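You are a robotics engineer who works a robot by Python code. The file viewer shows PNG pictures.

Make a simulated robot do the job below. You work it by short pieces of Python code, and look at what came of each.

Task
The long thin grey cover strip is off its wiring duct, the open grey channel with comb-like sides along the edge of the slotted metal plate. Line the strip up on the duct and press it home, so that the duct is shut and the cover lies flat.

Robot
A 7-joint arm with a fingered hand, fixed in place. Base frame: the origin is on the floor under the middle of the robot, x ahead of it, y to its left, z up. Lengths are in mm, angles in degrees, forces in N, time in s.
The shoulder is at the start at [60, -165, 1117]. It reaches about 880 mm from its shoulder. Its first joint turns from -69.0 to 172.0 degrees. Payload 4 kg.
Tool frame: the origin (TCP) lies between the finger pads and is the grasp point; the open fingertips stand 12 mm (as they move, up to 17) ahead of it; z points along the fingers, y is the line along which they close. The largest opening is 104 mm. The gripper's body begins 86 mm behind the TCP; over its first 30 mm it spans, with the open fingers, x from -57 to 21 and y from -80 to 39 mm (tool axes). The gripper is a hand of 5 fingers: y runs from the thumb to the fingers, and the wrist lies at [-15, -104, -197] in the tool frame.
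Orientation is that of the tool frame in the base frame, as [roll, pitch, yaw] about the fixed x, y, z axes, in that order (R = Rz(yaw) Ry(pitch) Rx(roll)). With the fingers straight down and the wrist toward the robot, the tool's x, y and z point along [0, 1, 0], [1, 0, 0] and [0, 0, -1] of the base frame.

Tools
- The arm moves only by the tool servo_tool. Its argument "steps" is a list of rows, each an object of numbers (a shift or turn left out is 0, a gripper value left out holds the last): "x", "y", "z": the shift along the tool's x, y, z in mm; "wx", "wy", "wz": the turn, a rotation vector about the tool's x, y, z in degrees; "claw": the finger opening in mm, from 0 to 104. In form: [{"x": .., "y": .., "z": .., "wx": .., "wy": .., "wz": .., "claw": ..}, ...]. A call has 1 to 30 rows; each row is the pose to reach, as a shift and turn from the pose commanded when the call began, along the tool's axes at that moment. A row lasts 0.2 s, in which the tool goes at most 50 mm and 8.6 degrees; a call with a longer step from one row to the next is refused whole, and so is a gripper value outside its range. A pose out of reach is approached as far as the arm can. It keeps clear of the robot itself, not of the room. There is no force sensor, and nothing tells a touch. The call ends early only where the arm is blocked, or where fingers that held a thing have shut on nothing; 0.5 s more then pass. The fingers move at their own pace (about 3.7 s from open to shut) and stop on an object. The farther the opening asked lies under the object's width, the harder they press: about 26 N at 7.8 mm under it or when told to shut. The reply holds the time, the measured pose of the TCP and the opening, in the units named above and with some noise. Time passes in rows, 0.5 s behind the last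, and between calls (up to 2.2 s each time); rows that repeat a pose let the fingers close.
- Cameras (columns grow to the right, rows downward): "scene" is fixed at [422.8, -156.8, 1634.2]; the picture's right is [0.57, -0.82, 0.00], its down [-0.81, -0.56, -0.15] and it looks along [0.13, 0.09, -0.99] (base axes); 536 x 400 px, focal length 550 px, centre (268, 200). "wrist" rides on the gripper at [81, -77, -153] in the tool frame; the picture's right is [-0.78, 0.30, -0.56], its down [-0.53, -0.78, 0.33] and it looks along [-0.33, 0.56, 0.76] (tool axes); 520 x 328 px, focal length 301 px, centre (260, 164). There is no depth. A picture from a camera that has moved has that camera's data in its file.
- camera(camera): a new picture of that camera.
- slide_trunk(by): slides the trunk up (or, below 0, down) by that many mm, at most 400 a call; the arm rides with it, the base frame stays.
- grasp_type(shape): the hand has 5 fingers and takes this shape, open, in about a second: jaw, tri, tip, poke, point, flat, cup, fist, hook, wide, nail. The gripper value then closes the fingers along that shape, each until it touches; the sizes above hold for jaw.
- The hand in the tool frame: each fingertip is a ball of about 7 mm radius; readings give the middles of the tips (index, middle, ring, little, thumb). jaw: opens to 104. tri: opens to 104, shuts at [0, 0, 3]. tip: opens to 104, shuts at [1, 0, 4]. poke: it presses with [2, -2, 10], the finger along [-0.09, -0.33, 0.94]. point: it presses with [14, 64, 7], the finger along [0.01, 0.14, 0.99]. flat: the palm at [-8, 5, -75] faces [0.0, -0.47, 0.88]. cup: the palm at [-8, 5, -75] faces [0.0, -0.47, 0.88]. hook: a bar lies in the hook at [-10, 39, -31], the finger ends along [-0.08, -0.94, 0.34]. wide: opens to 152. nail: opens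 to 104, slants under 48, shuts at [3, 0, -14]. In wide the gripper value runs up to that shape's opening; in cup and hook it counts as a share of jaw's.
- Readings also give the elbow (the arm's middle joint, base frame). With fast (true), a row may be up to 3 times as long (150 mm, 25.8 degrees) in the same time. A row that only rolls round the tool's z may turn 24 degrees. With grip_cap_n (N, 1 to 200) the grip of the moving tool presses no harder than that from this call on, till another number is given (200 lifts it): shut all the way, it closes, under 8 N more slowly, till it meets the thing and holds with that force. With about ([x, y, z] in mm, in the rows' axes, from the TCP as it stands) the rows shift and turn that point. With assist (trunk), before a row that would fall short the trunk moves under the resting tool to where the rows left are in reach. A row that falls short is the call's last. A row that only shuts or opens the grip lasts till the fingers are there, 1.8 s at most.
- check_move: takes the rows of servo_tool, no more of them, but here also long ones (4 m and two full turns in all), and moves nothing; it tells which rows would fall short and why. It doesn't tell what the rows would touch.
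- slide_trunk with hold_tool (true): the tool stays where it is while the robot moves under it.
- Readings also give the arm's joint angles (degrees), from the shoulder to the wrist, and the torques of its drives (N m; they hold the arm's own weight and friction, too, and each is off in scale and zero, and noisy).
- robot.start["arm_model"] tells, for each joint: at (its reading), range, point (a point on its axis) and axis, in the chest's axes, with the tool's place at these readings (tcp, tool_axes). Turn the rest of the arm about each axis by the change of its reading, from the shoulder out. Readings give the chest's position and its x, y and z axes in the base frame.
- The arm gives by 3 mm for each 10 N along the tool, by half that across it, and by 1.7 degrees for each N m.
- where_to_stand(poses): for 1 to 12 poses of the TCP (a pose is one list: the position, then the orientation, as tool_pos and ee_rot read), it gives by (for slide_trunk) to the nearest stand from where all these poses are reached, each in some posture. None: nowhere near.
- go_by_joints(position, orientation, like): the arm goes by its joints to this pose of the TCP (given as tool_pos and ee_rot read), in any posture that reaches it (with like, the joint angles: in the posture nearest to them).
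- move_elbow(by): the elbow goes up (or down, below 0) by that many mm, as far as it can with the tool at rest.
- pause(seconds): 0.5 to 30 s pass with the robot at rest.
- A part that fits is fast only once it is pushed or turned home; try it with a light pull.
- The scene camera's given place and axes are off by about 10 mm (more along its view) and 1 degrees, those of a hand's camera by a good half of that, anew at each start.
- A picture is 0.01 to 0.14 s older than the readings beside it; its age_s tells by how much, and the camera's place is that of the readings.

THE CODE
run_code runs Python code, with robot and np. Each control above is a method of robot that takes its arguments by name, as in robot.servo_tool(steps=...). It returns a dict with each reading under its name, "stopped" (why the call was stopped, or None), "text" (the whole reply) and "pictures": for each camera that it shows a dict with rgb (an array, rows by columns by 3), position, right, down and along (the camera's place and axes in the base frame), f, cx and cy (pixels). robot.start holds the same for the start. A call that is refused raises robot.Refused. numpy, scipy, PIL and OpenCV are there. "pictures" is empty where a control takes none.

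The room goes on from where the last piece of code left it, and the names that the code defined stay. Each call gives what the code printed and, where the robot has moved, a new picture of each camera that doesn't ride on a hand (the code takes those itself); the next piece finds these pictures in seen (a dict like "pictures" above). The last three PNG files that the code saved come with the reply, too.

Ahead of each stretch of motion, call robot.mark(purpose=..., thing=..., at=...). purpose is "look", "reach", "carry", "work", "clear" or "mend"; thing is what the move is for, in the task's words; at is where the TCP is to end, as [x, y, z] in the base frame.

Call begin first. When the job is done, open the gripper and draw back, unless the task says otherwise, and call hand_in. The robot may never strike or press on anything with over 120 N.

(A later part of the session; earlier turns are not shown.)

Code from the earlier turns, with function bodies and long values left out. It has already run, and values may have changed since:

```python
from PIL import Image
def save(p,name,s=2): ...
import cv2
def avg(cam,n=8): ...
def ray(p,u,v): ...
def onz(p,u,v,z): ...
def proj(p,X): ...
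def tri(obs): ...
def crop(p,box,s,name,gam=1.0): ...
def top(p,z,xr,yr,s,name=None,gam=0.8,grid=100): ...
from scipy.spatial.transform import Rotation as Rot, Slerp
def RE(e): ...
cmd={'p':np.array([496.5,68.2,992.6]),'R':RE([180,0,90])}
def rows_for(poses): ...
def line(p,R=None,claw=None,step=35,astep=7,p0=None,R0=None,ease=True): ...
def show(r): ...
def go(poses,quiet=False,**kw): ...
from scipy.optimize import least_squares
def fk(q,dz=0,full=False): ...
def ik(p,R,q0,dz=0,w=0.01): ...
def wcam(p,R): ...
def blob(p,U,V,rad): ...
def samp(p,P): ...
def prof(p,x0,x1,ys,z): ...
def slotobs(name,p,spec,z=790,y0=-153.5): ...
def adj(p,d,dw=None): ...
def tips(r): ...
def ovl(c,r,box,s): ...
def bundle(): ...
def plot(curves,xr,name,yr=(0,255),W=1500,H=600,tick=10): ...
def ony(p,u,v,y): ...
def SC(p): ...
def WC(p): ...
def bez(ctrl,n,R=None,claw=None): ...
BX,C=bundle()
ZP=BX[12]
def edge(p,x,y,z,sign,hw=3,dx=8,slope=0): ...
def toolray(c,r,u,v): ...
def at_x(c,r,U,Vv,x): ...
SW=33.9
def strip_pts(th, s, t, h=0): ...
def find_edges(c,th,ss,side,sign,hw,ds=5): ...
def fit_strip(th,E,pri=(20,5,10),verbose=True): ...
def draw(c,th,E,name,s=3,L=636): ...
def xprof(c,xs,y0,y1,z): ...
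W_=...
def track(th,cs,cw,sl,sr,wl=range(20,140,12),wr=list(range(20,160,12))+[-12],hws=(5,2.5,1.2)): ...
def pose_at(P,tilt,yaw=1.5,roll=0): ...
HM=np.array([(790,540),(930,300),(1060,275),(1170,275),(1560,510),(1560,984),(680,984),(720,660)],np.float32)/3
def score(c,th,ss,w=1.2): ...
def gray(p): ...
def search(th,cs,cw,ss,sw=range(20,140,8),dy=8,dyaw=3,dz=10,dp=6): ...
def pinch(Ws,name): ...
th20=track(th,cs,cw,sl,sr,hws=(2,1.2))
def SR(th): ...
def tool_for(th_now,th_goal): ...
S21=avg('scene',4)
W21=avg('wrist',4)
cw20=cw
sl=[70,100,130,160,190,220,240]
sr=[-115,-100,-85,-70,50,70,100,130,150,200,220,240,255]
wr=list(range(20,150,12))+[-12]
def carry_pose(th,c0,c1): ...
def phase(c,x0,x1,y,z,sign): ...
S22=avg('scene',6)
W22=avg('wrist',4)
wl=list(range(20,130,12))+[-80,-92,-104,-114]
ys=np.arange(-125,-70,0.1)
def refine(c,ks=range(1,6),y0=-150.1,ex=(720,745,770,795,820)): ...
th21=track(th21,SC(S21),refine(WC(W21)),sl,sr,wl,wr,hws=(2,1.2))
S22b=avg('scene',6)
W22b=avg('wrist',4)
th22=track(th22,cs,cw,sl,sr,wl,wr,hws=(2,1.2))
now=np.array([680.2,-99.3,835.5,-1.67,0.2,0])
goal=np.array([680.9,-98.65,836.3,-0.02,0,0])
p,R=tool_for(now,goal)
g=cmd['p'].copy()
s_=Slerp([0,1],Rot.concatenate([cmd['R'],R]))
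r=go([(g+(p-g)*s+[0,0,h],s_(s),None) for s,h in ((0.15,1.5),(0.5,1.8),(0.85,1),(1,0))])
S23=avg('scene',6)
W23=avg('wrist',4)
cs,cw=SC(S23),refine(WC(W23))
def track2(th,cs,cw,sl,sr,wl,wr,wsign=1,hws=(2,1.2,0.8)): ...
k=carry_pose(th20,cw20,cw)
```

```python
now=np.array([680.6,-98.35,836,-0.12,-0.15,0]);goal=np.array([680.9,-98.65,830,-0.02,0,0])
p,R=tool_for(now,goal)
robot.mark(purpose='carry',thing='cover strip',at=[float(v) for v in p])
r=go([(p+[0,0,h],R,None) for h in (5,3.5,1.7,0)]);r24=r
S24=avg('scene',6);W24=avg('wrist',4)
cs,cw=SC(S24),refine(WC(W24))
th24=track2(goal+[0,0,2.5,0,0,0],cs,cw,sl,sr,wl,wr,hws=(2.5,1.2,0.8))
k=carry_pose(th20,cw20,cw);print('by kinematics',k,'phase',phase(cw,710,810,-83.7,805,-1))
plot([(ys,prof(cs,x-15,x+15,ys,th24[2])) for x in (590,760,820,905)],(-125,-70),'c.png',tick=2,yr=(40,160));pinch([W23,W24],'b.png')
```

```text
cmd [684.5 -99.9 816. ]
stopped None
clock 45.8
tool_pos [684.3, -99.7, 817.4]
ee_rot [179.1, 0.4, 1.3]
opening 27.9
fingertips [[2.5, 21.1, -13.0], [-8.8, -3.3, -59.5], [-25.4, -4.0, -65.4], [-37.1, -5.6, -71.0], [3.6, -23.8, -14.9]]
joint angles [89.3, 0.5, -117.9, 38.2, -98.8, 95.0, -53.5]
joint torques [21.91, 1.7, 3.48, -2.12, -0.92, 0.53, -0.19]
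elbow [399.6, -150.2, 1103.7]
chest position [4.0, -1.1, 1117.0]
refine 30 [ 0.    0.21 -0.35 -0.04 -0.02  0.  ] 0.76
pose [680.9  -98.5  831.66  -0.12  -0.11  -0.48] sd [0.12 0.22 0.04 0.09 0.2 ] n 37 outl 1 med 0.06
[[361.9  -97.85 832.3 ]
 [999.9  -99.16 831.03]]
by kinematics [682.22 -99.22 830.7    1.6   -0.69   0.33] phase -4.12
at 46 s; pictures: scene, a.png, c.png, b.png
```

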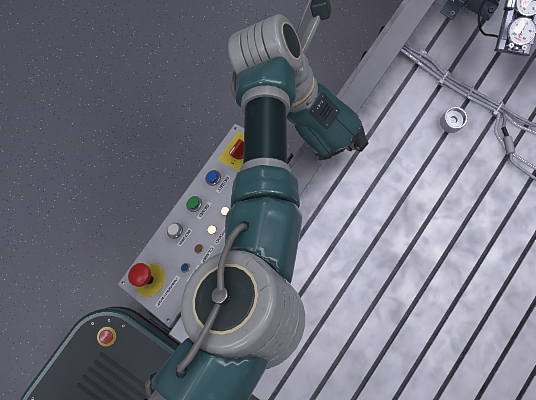

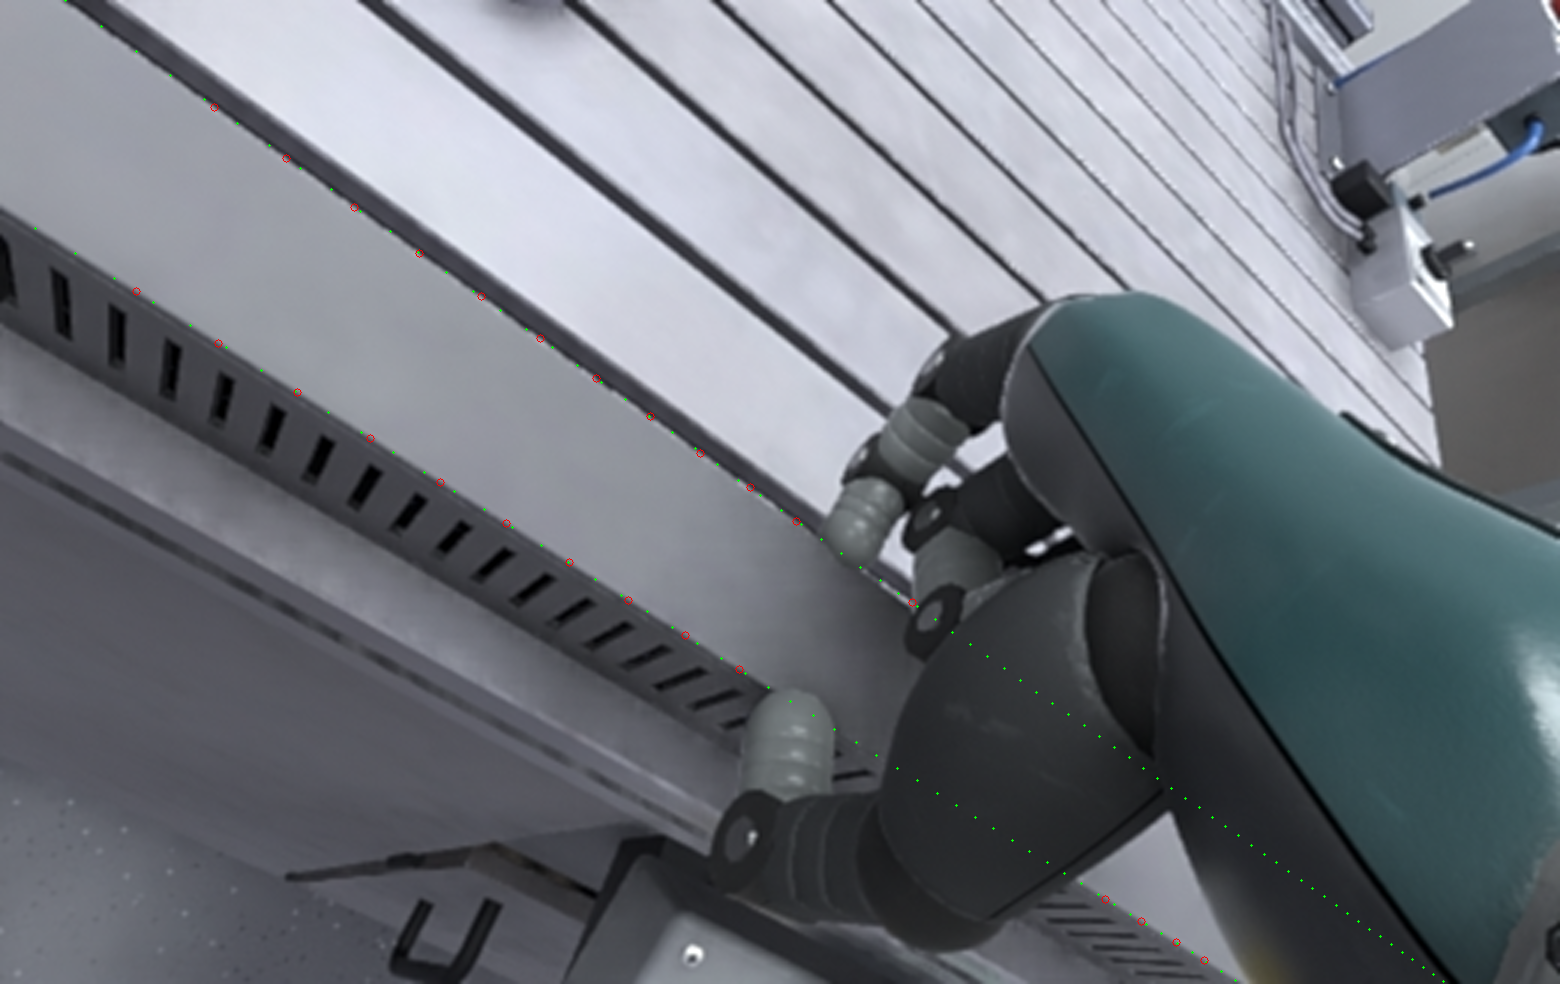

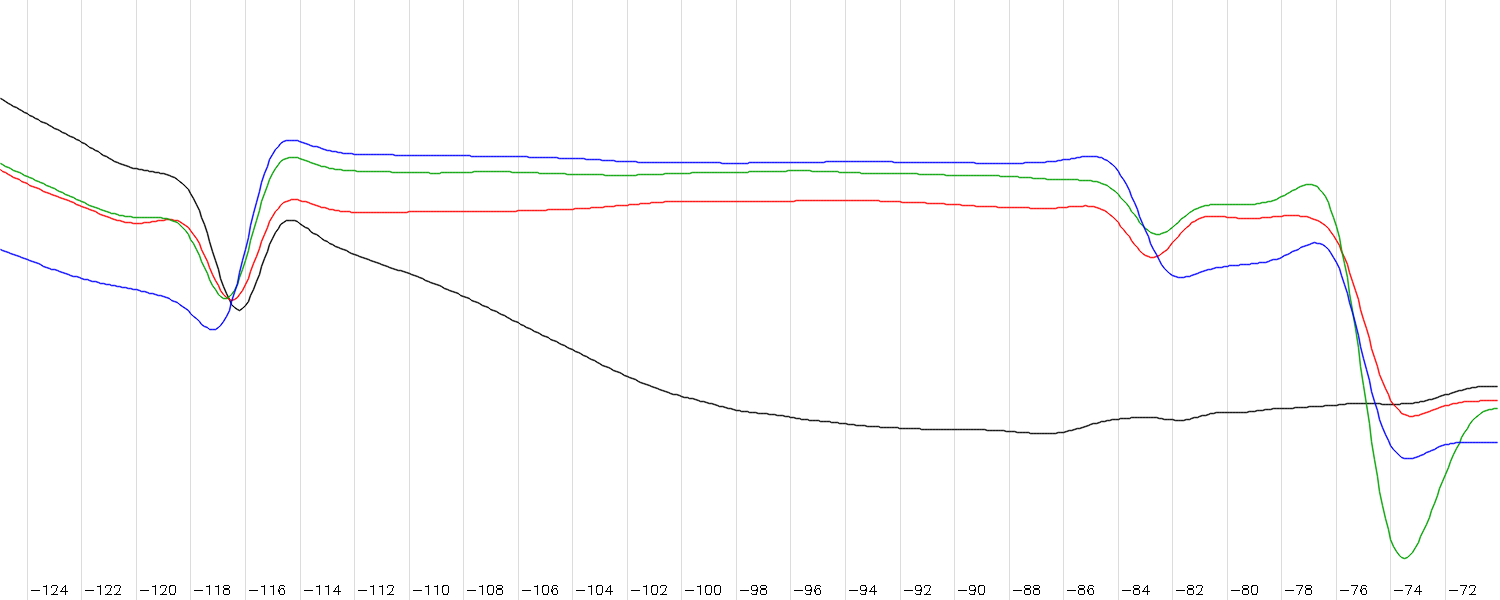

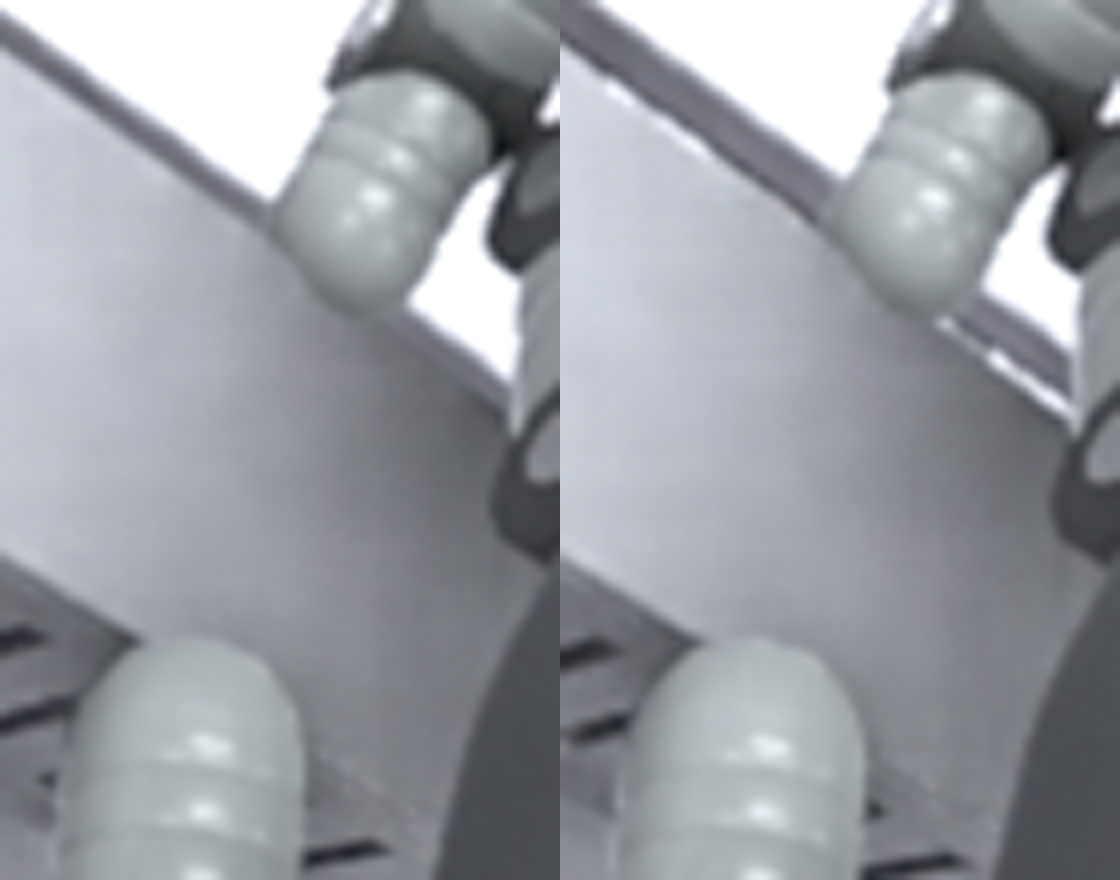

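```python
g=cmd['p'].copy();R=cmd['R'];G0=g.copy();RP=R
robot.mark(purpose='work',thing='cover strip',at=[float(g[0]),float(g[1]),814])
r=go([(g+[0,0,-h],R,None) for h in (2,4,6,8)]);r25=r
def meas(th0,n=4,wsign=0):
    global cs,cw,S_,W_
    S_=avg('scene',n);W_=avg('wrist',n)
    cs,cw=SC(S_),refine(WC(W_))
    th=track2(th0,cs,cw,sl,sr,wl,wr,wsign=wsign,hws=(2.5,1.2,0.8))
    # height from the outer top edge alone, taking the strip as centred on the duct
    E=find_edges(cw,th,wl,1,-1,1.0);P=np.array([ony(cw,*e[2],-98.65+SW/2) for e in E]);print('edge z',np.polyfit(P[:,0]-681,P[:,2],1)*[57.3,1])
    return th
E=find_edges(cw,th24,wl,1,-1,1.0);P=np.array([ony(cw,*e[2],-98.65+SW/2) for e in E]);print('edge z before',np.polyfit(P[:,0]-681,P[:,2],1)*[57.3,1])
th25=meas(th24+[0,0,-2,0,0,0]);W25=W_
print('by kinematics',carry_pose(th20,cw20,cw));pinch([W24,W25],'b.png')
```

```text
cmd [684.5 -99.9 808. ]
stopped None
clock 47.0
tool_pos [683.7, -98.6, 813.7]
ee_rot [179.0, 0.0, 1.0]
opening 29.6
fingertips [[2.0, 22.3, -13.9], [-8.8, -3.3, -59.5], [-25.4, -4.0, -65.4], [-37.1, -5.6, -71.0], [1.9, -21.7, -16.1]]
joint angles [88.7, 0.0, -117.9, 37.1, -99.0, 94.6, -53.4]
joint torques [15.75, 1.82, 2.71, -1.44, -0.05, 0.06, -0.28]
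elbow [401.3, -146.8, 1100.3]
chest position [2.2, -0.6, 1117.0]
edge z before [  0.17 831.17]
refine 30 [ 0.    0.09  0.61 -0.09 -0.12  0.03] 0.89
pose [680.9  -98.61 830.69  -0.12  -0.03   0.14] sd [0.11 0.2  0.04 0.08 0.18] n 36 outl 0 med 0.07
[[361.9  -97.97 830.87]
 [999.9  -99.25 830.5 ]]
edge z [  0.2  830.65]
by kinematics [684.36 -98.34 827.13   1.4   -0.19   0.24]
at 47 s; pictures: scene, a.png, b.png
```

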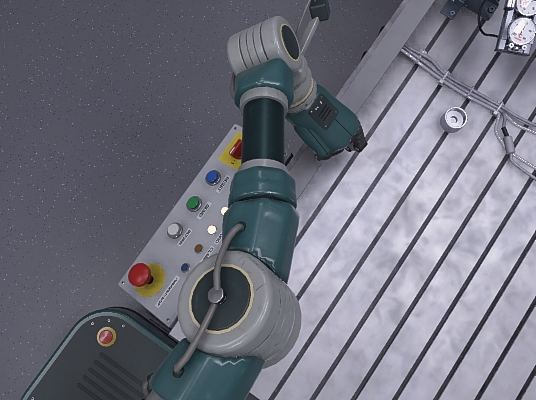

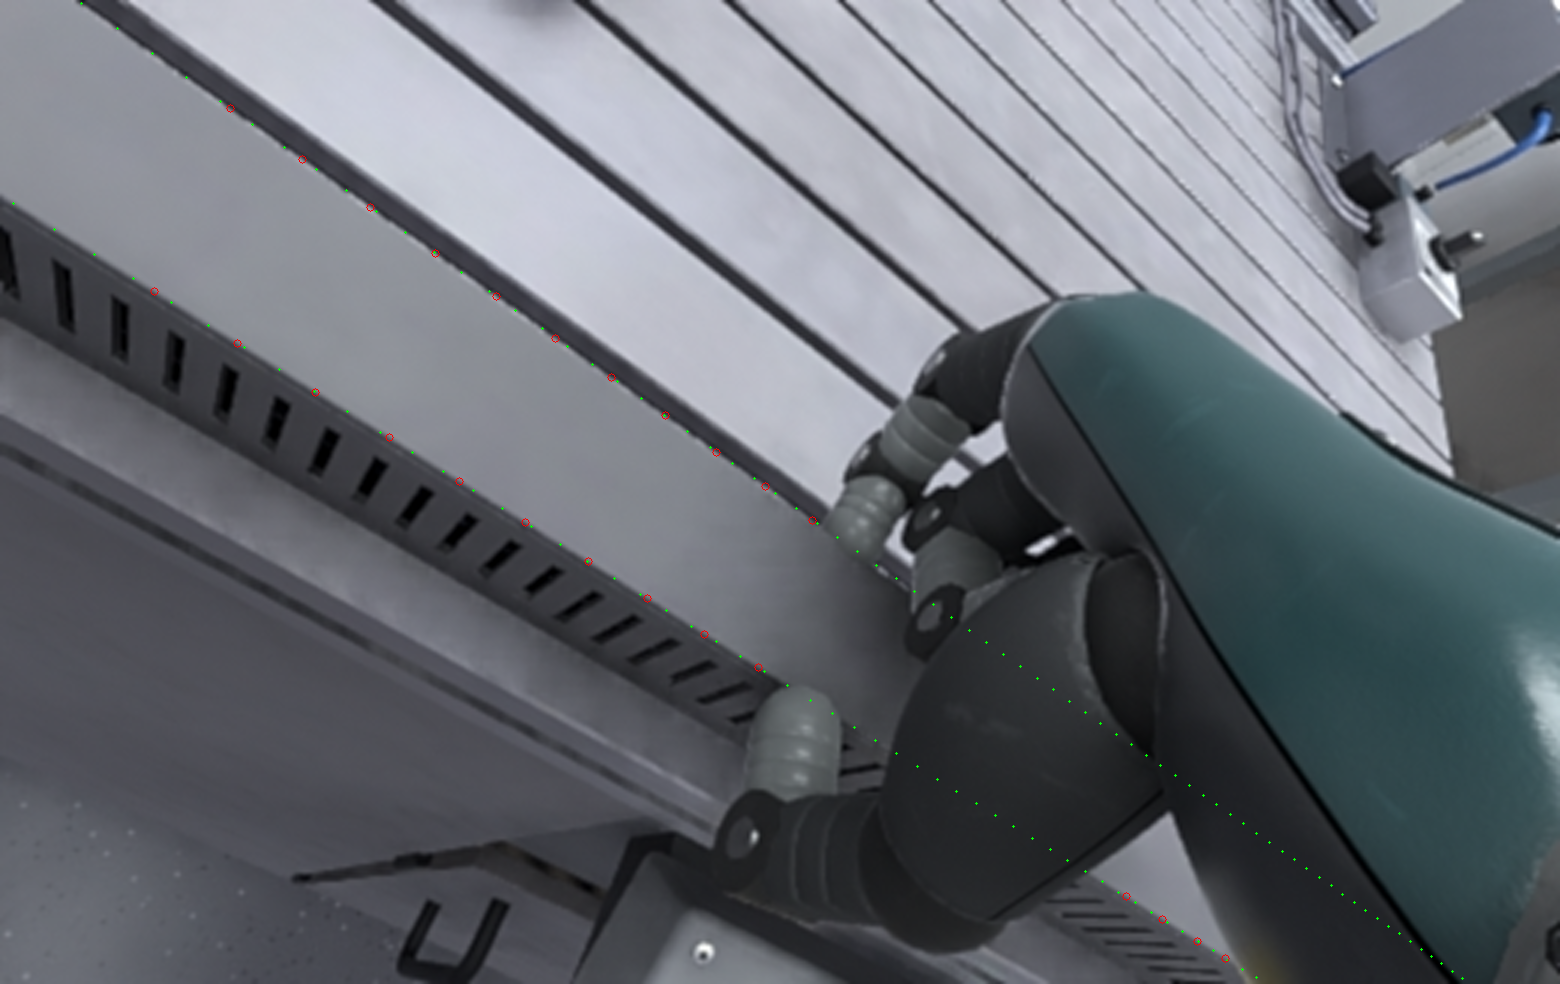

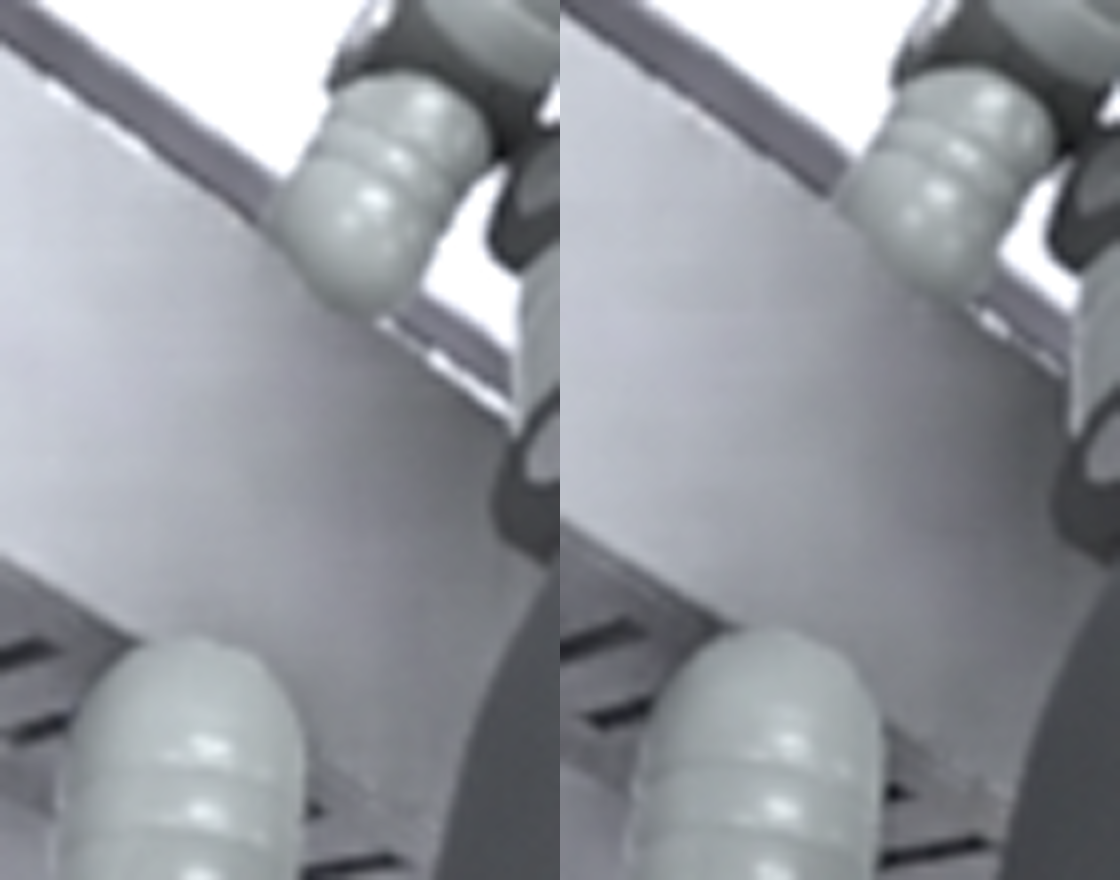

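```python
robot.mark(purpose='work',thing='cover strip',at=[682,-98.6,823])
x,y=684.5,-99.6
r=go([([x,-99.9,812.3],RP,None),([x,-99.9,812.3],RP,41),([x,y,819],RP,41),([x-1,y,826],RP,41),([x-2,y,829],RP,41)])
th26=meas(th25);W26=W_;S26=S_;r26=r
```

```text
cmd [682.5 -99.6 829. ]
stopped None
clock 49.2
tool_pos [680.9, -98.0, 829.9]
ee_rot [179.2, 0.2, 1.1]
opening 41.2
fingertips [[1.1, 27.0, -14.5], [-9.0, -4.4, -46.9], [-24.4, -7.0, -55.1], [-36.2, -7.9, -62.8], [0.6, -28.3, -14.5]]
joint angles [91.0, 1.6, -117.4, 41.2, -98.5, 96.2, -52.1]
joint torques [21.5, 1.05, 3.75, -2.13, -0.6, 0.49, -0.19]
elbow [400.6, -156.2, 1114.0]
chest position [4.7, -1.6, 1116.8]
refine 31 [ 0.    0.12  0.24 -0.02 -0.05 -0.  ] 0.75
pose [680.9  -98.08 830.6   -0.1   -0.01   1.9 ] sd [0.14 0.29 0.05 0.11 0.21] n 35 outl 0 med 0.15
[[361.9  -97.53 830.67]
 [999.9  -98.63 830.53]]
edge z [  0.17 829.95]
at 49 s; pictures: scene, a.png
```

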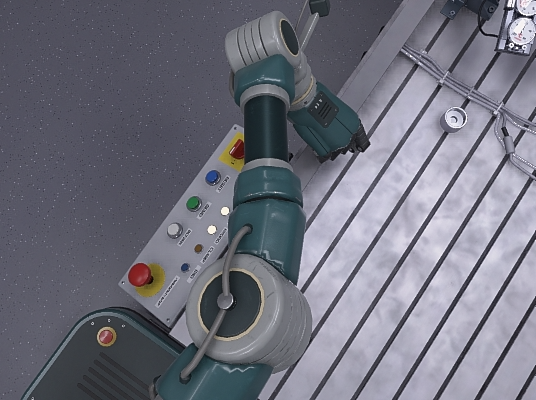

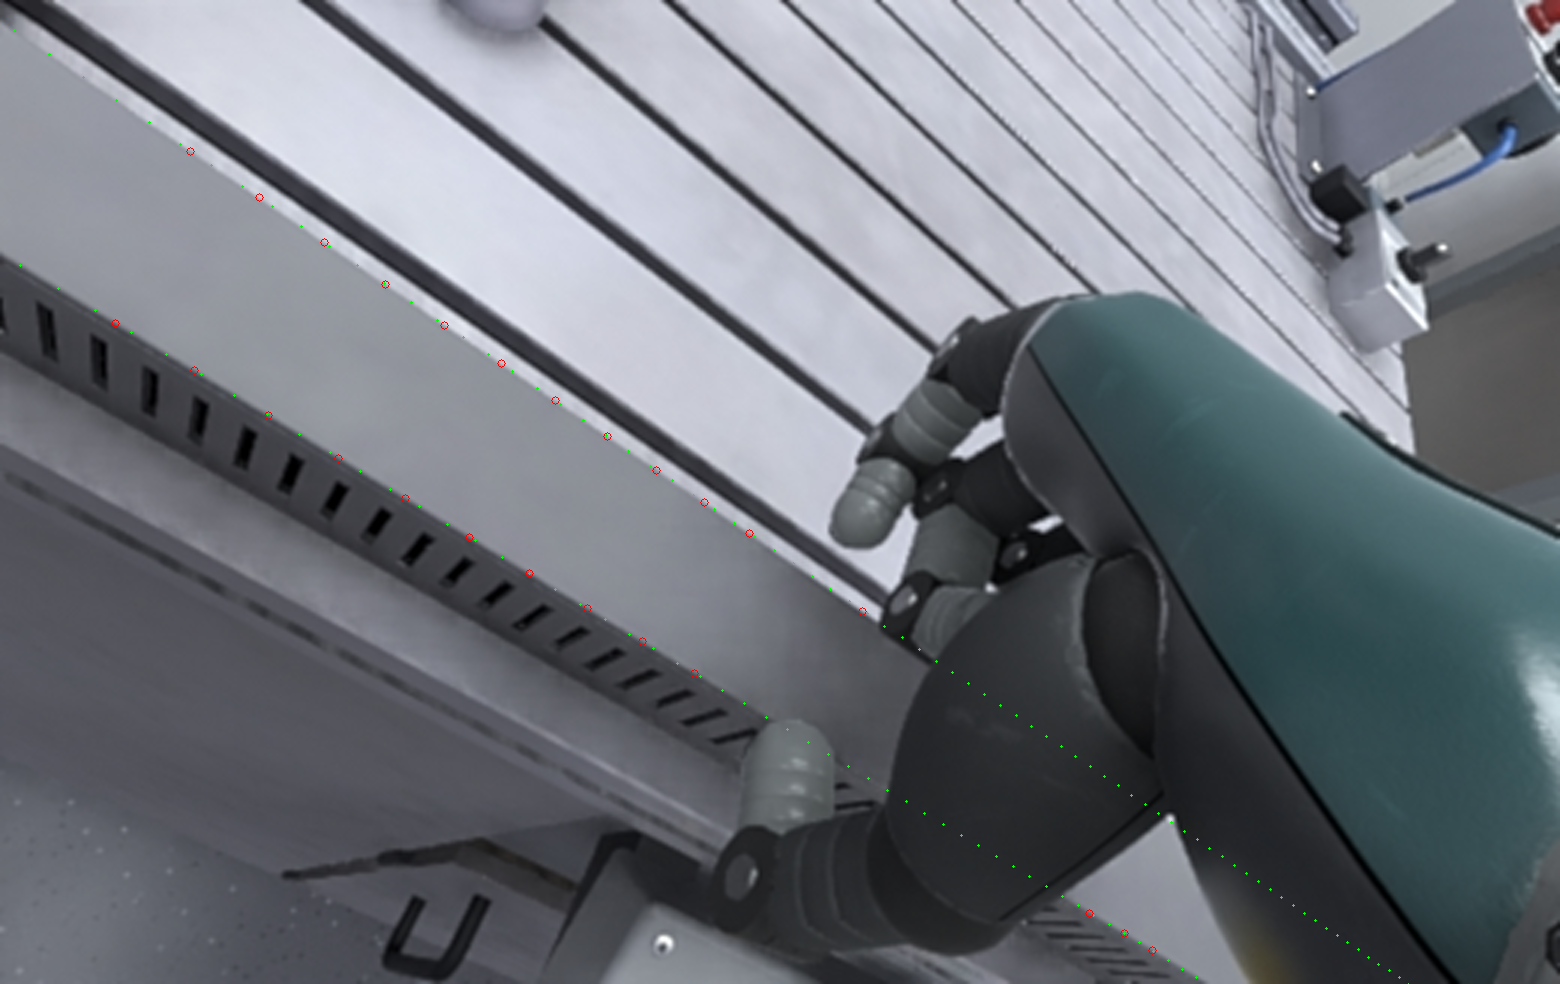

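```python
x,y=681.0,-100.0
r=go([([x+1,y,829],RP,0)]+[([x,y,z],RP,0) for z in (828.5,828,827.5,827,826,825,823,819,815,811,808,806.5)],grip_cap_n=20);r27=r
th27=meas(th25);W27=W_;S27=S_
```

```text
cmd [ 681.  -100.   806.5]
stopped None
clock 53.9
tool_pos [680.7, -100.2, 821.2]
ee_rot [178.7, -0.8, 1.0]
opening 0.7
fingertips [[5.8, 3.3, -16.2], [-7.8, -3.6, -58.4], [-24.9, -5.0, -65.1], [-36.8, -5.0, -70.1], [2.3, -7.9, -17.4]]
joint angles [89.5, 0.8, -117.9, 39.2, -99.4, 95.0, -52.1]
joint torques [6.64, 0.98, 2.21, 1.42, 1.79, -1.57, -0.41]
elbow [399.6, -150.9, 1105.9]
chest position [-0.6, -1.2, 1116.4]
refine 30 [ 0.    0.2   0.06 -0.03 -0.06 -0.01] 0.63
pose [680.9  -98.03 832.15  -0.11  -0.13  -5.37] sd [0.11 0.22 0.04 0.08 0.24] n 39 outl 0 med 0.07
[[361.9  -97.4  832.88]
 [999.9  -98.66 831.42]]
edge z [  0.09 829.41]
at 54 s; pictures: scene, a.png
```

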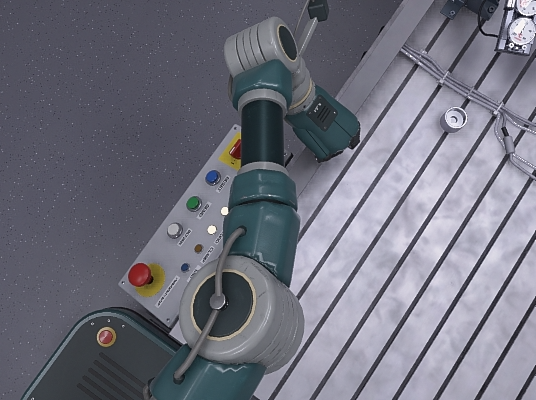

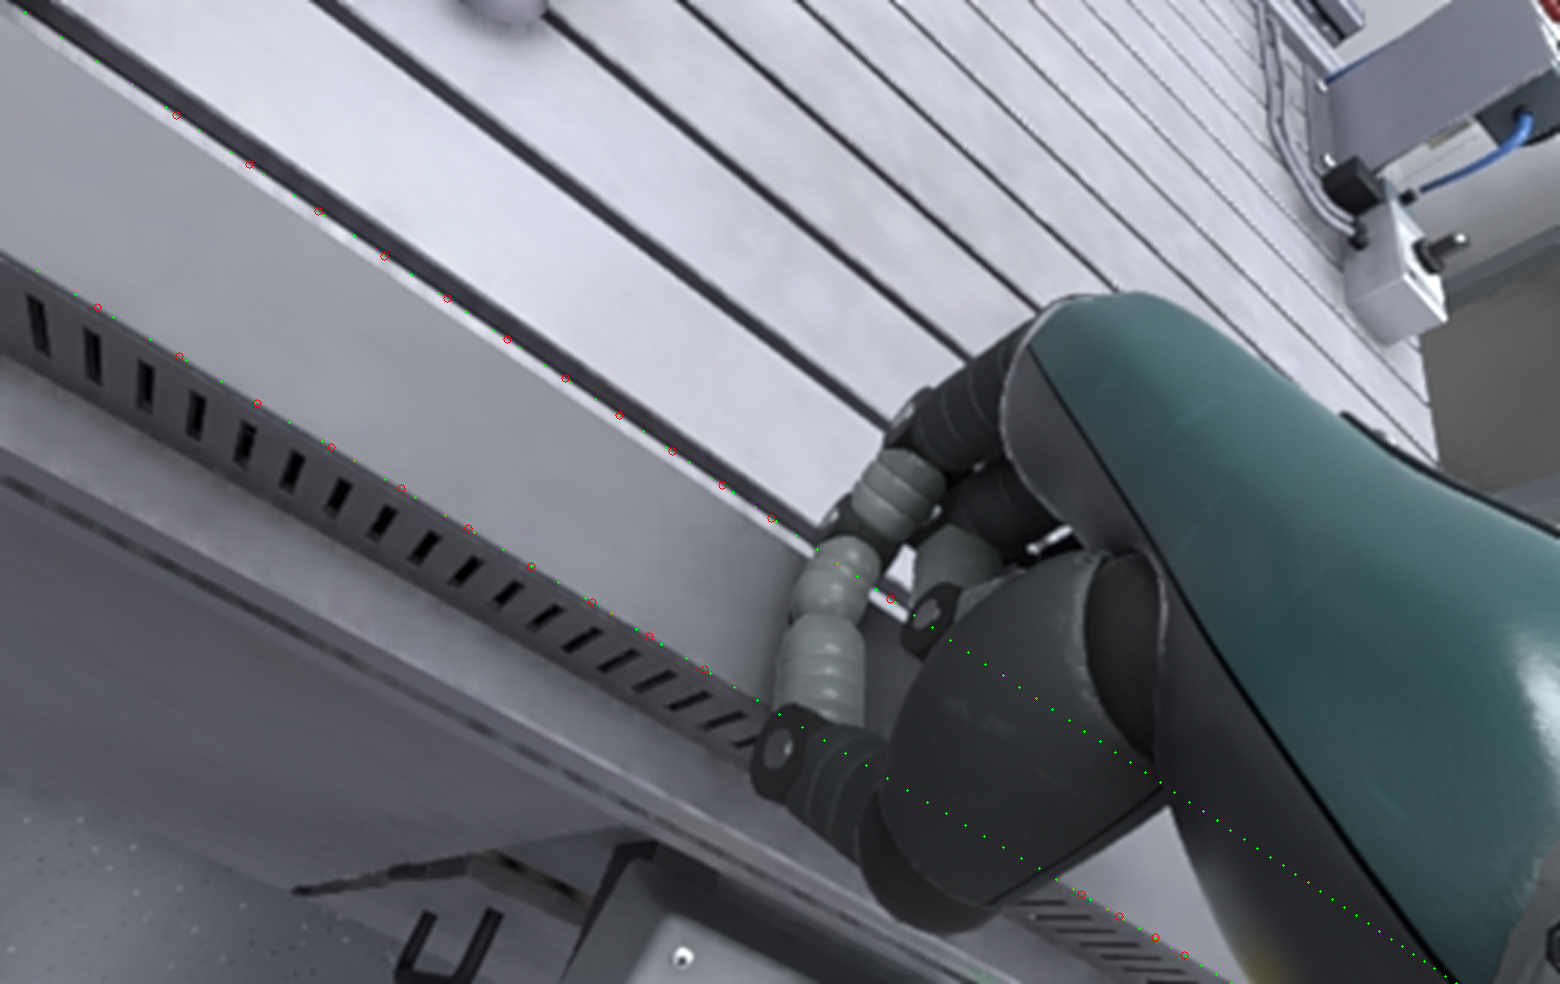

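```python
def heights(c,xs_=(715,735,755,775,795),sg=-1):
    out=[]
    for x in xs_:
        yl,_=edge(c,x,-81.7,830,-1,hw=2);yr,_=edge(c,x,-115.6,830,sg,hw=1.6)
        yb,_=edge(c,x,-83.7,ZP,1,hw=2)
        out.append([ony(c,*proj(c,[x,yl,830]),-81.7)[2],ony(c,*proj(c,[x,yr,830]),-115.6)[2],yb])
    return np.nanmedian(out,0)
for n,Wk,sg in (('24',W24,1),('25',W25,1),('26',W26,-1),('27',W27,-1)):
    c=refine(WC(Wk));print(n,heights(c,sg=sg))
plot([(ys,prof(SC(S),740,830,ys,830)) for S in (S24,S26,S27)],(-125,-70),'c.png',tick=2,yr=(40,160))
def side(c,x0,x1,s=8):
    X,Z=np.meshgrid(np.arange(x0,x1,1/s),np.arange(840,780,-1/s));uv=proj(c,np.stack([X,np.full_like(X,-83.7),Z],-1)).astype(np.float32)-0.5
    a=cv2.remap(np.asarray(c['rgb'],np.float32),uv[...,0],uv[...,1],cv2.INTER_CUBIC);return (255*np.clip(a/150,0,1)**0.8).astype(np.uint8)
Image.fromarray(np.hstack([side(refine(WC(Wk)),750,795) for Wk in (W24,W25,W26,W27)])).save('a.png')
```

```text
refine 30 [ 0.    0.21 -0.35 -0.04 -0.02  0.  ] 0.76
24 [831.44 831.76 -83.9 ]
refine 30 [ 0.    0.09  0.61 -0.09 -0.12  0.03] 0.89
25 [831.   830.66 -84.  ]
refine 31 [ 0.    0.12  0.24 -0.02 -0.05 -0.  ] 0.75
26 [830.22 829.4  -84.  ]
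refine 30 [ 0.    0.2   0.06 -0.03 -0.06 -0.01] 0.63
27 [829.57 829.   -84.  ]
refine 30 [ 0.    0.21 -0.35 -0.04 -0.02  0.  ] 0.76
refine 30 [ 0.    0.09  0.61 -0.09 -0.12  0.03] 0.89
refine 31 [ 0.    0.12  0.24 -0.02 -0.05 -0.  ] 0.75
refine 30 [ 0.    0.2   0.06 -0.03 -0.06 -0.01] 0.63
at 54 s; pictures: c.png, a.png
```

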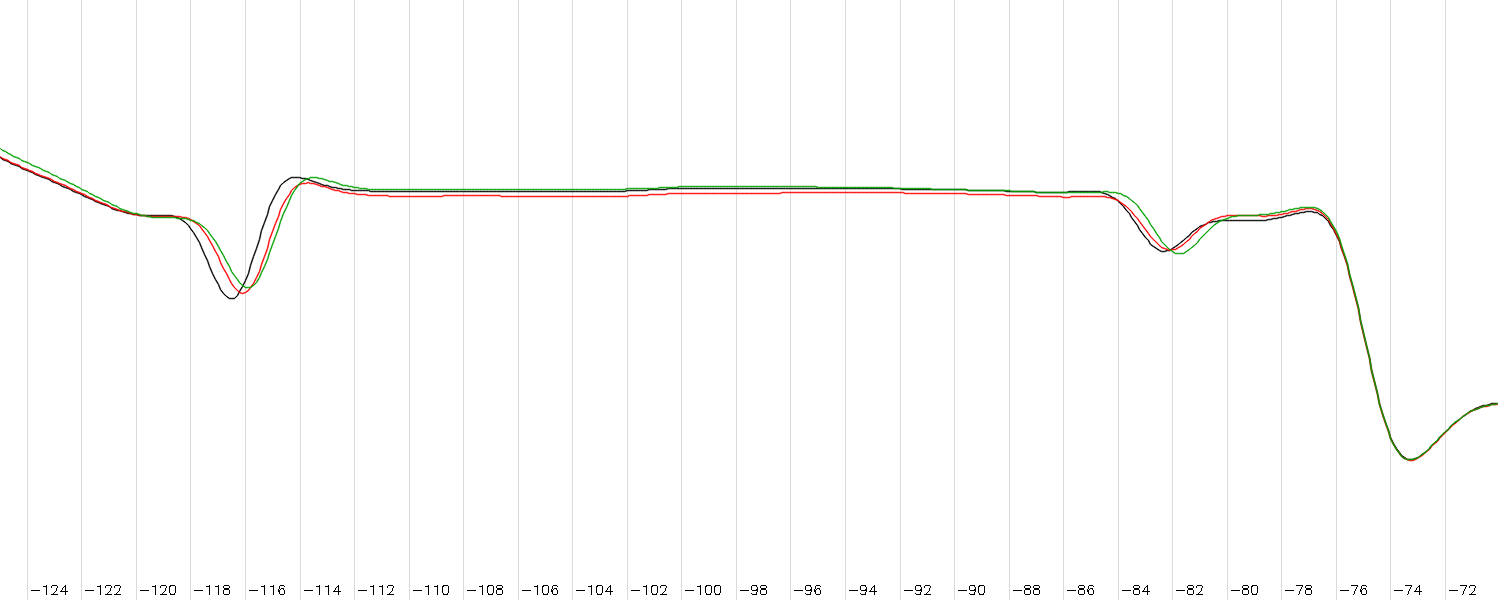

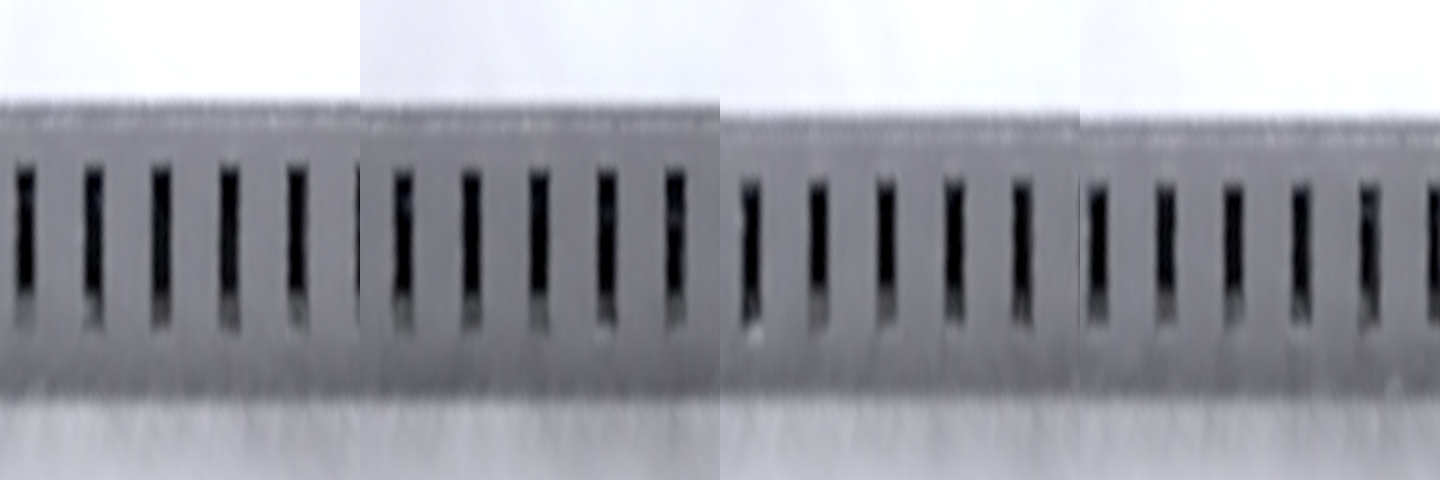

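```python
r=go([([x,y,z],RP,None) for z in (803,800,797.5)]);r28=r
W28=avg('wrist',3);S28=avg('scene',4);print(heights(refine(WC(W28))))
r=go([([x,y,z],RP,c) for z,c in ((806,None),(816,None),(824,None),(827,None),(827,43))]);r29=r
W29=avg('wrist',4);S29=avg('scene',4);print(heights(refine(WC(W29))))
plot([(ys,prof(SC(S),740,830,ys,830)) for S in (S26,S27,S28,S29)]+[(ys,prof(SC(S),885,925,ys,830)-30) for S in (S26,S29)],(-125,-70),'c.png',tick=2,yr=(40,160))
save(W29,'a.png',3)
```

```text
cmd [ 681.  -100.   797.5]
stopped None
clock 54.8
tool_pos [680.6, -100.6, 821.0]
ee_rot [178.5, -1.2, 0.9]
opening 2.9
fingertips [[5.2, 4.1, -17.2], [-8.0, -1.4, -58.5], [-24.9, -5.0, -65.1], [-36.8, -5.0, -70.1], [3.9, -6.8, -17.9]]
joint angles [89.2, 0.6, -118.0, 38.6, -99.7, 94.6, -52.0]
joint torques [-2.56, 1.23, 0.45, 2.41, 2.58, -2.39, -0.5]
elbow [398.6, -152.2, 1103.7]
chest position [-3.1, -0.0, 1116.7]
refine 30 [-0.   -0.04 -0.65 -0.02 -0.01 -0.01] 0.61
[829.57 829.   -84.  ]
cmd [ 681. -100.  827.]
stopped None
clock 57.0
tool_pos [680.1, -99.7, 828.1]
ee_rot [179.1, 0.2, 1.1]
opening 42.4
fingertips [[1.4, 28.1, -12.7], [-9.0, -3.5, -46.7], [-25.2, -6.7, -56.2], [-35.9, -9.4, -61.4], [0.3, -29.6, -15.0]]
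joint angles [90.8, 1.8, -117.4, 41.5, -98.7, 96.1, -52.0]
joint torques [21.42, 1.14, 3.8, -2.16, -0.59, 0.44, -0.14]
elbow [399.6, -159.0, 1112.7]
chest position [3.0, -2.1, 1116.4]
refine 30 [ 0.    0.05  0.54 -0.15 -0.11 -0.04] 0.83
[829.1  828.66 -84.  ]
at 57 s; pictures: scene, c.png, a.png
```

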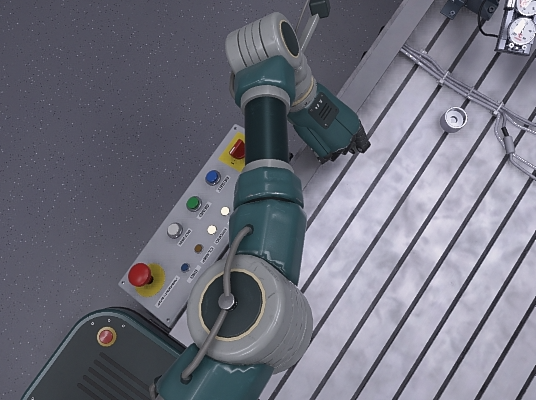

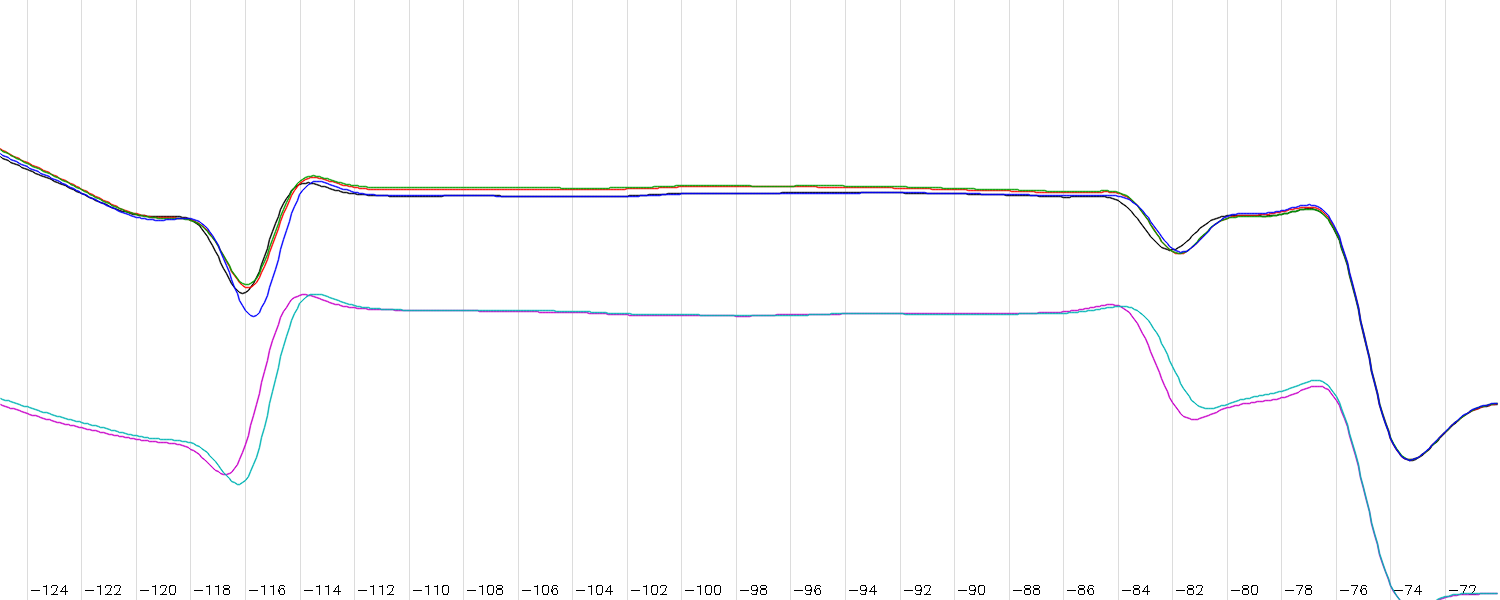

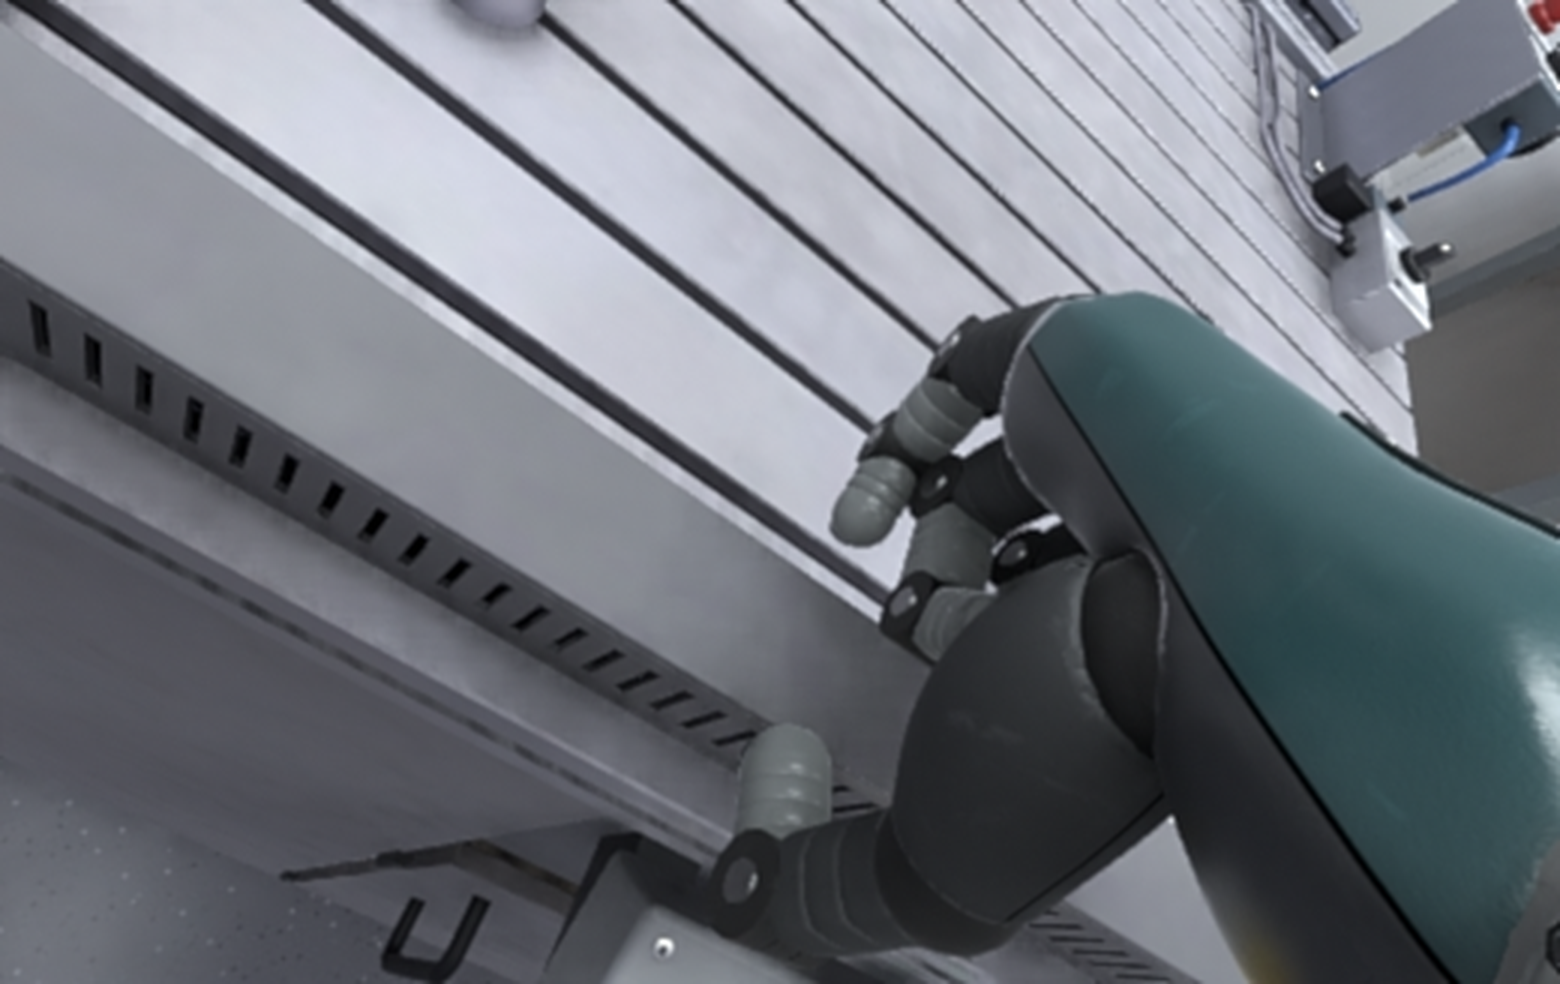

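```python
robot.mark(purpose='work',thing='cover strip',at=[680,-99,813])
y=-99.7
r=go([([x,y,z],RP,c) for z,c in ((821,43),(814,40),(811.8,40),(811.8,0))],grip_cap_n=12);r30=r
W30=avg('wrist',3);print(heights(refine(WC(W30)),sg=1))
r=go([([x,y,z],RP,None) for z in (814,817,820)]);r31=r
W31=avg('wrist',3);print(heights(refine(WC(W31)),sg=1))
Image.fromarray(np.hstack([side(refine(WC(Wk)),750,795) for Wk in (W29,W30,W31)])).save('a.png');pinch([W30,W31],'b.png');save(W31,'c.png',3)
```

```text
cmd [681.  -99.7 811.8]
stopped None
clock 59.1
tool_pos [680.5, -98.3, 811.3]
ee_rot [179.1, 0.2, 1.1]
opening 28.3
fingertips [[3.0, 20.3, -13.8], [-8.6, -3.2, -51.7], [-25.4, -7.1, -59.9], [-36.4, -8.1, -65.7], [1.9, -22.7, -15.5]]
joint angles [89.2, 1.1, -117.7, 40.0, -99.1, 94.9, -51.9]
joint torques [21.78, 1.19, 3.97, -1.5, -0.51, 0.36, -0.16]
elbow [397.6, -154.7, 1103.8]
chest position [3.0, -2.3, 1116.4]
refine 29 [ 0.    0.57 -0.5  -0.12  0.01  0.02] 0.69
[828.6  830.39 -83.9 ]
cmd [681.  -99.7 820. ]
stopped None
clock 60.2
tool_pos [679.5, -98.9, 819.1]
ee_rot [179.1, 0.3, 1.1]
opening 27.7
fingertips [[2.1, 20.6, -14.2], [-9.0, -1.6, -59.1], [-25.2, -4.0, -65.4], [-37.1, -5.6, -70.7], [1.9, -22.7, -15.5]]
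joint angles [90.1, 1.6, -117.5, 41.1, -98.9, 95.5, -51.8]
joint torques [22.51, 1.97, 4.14, -1.79, -0.6, 0.6, -0.08]
elbow [400.3, -157.1, 1110.0]
chest position [3.2, -2.1, 1116.4]
refine 29 [-0.   -0.65 -0.87 -0.05 -0.   -0.03] 0.79
[834.1  834.86 -84.  ]
refine 30 [ 0.    0.05  0.54 -0.15 -0.11 -0.04] 0.83
refine 29 [ 0.    0.57 -0.5  -0.12  0.01  0.02] 0.69
refine 29 [-0.   -0.65 -0.87 -0.05 -0.   -0.03] 0.79
at 60 s; pictures: scene, a.png, b.png, c.png
```

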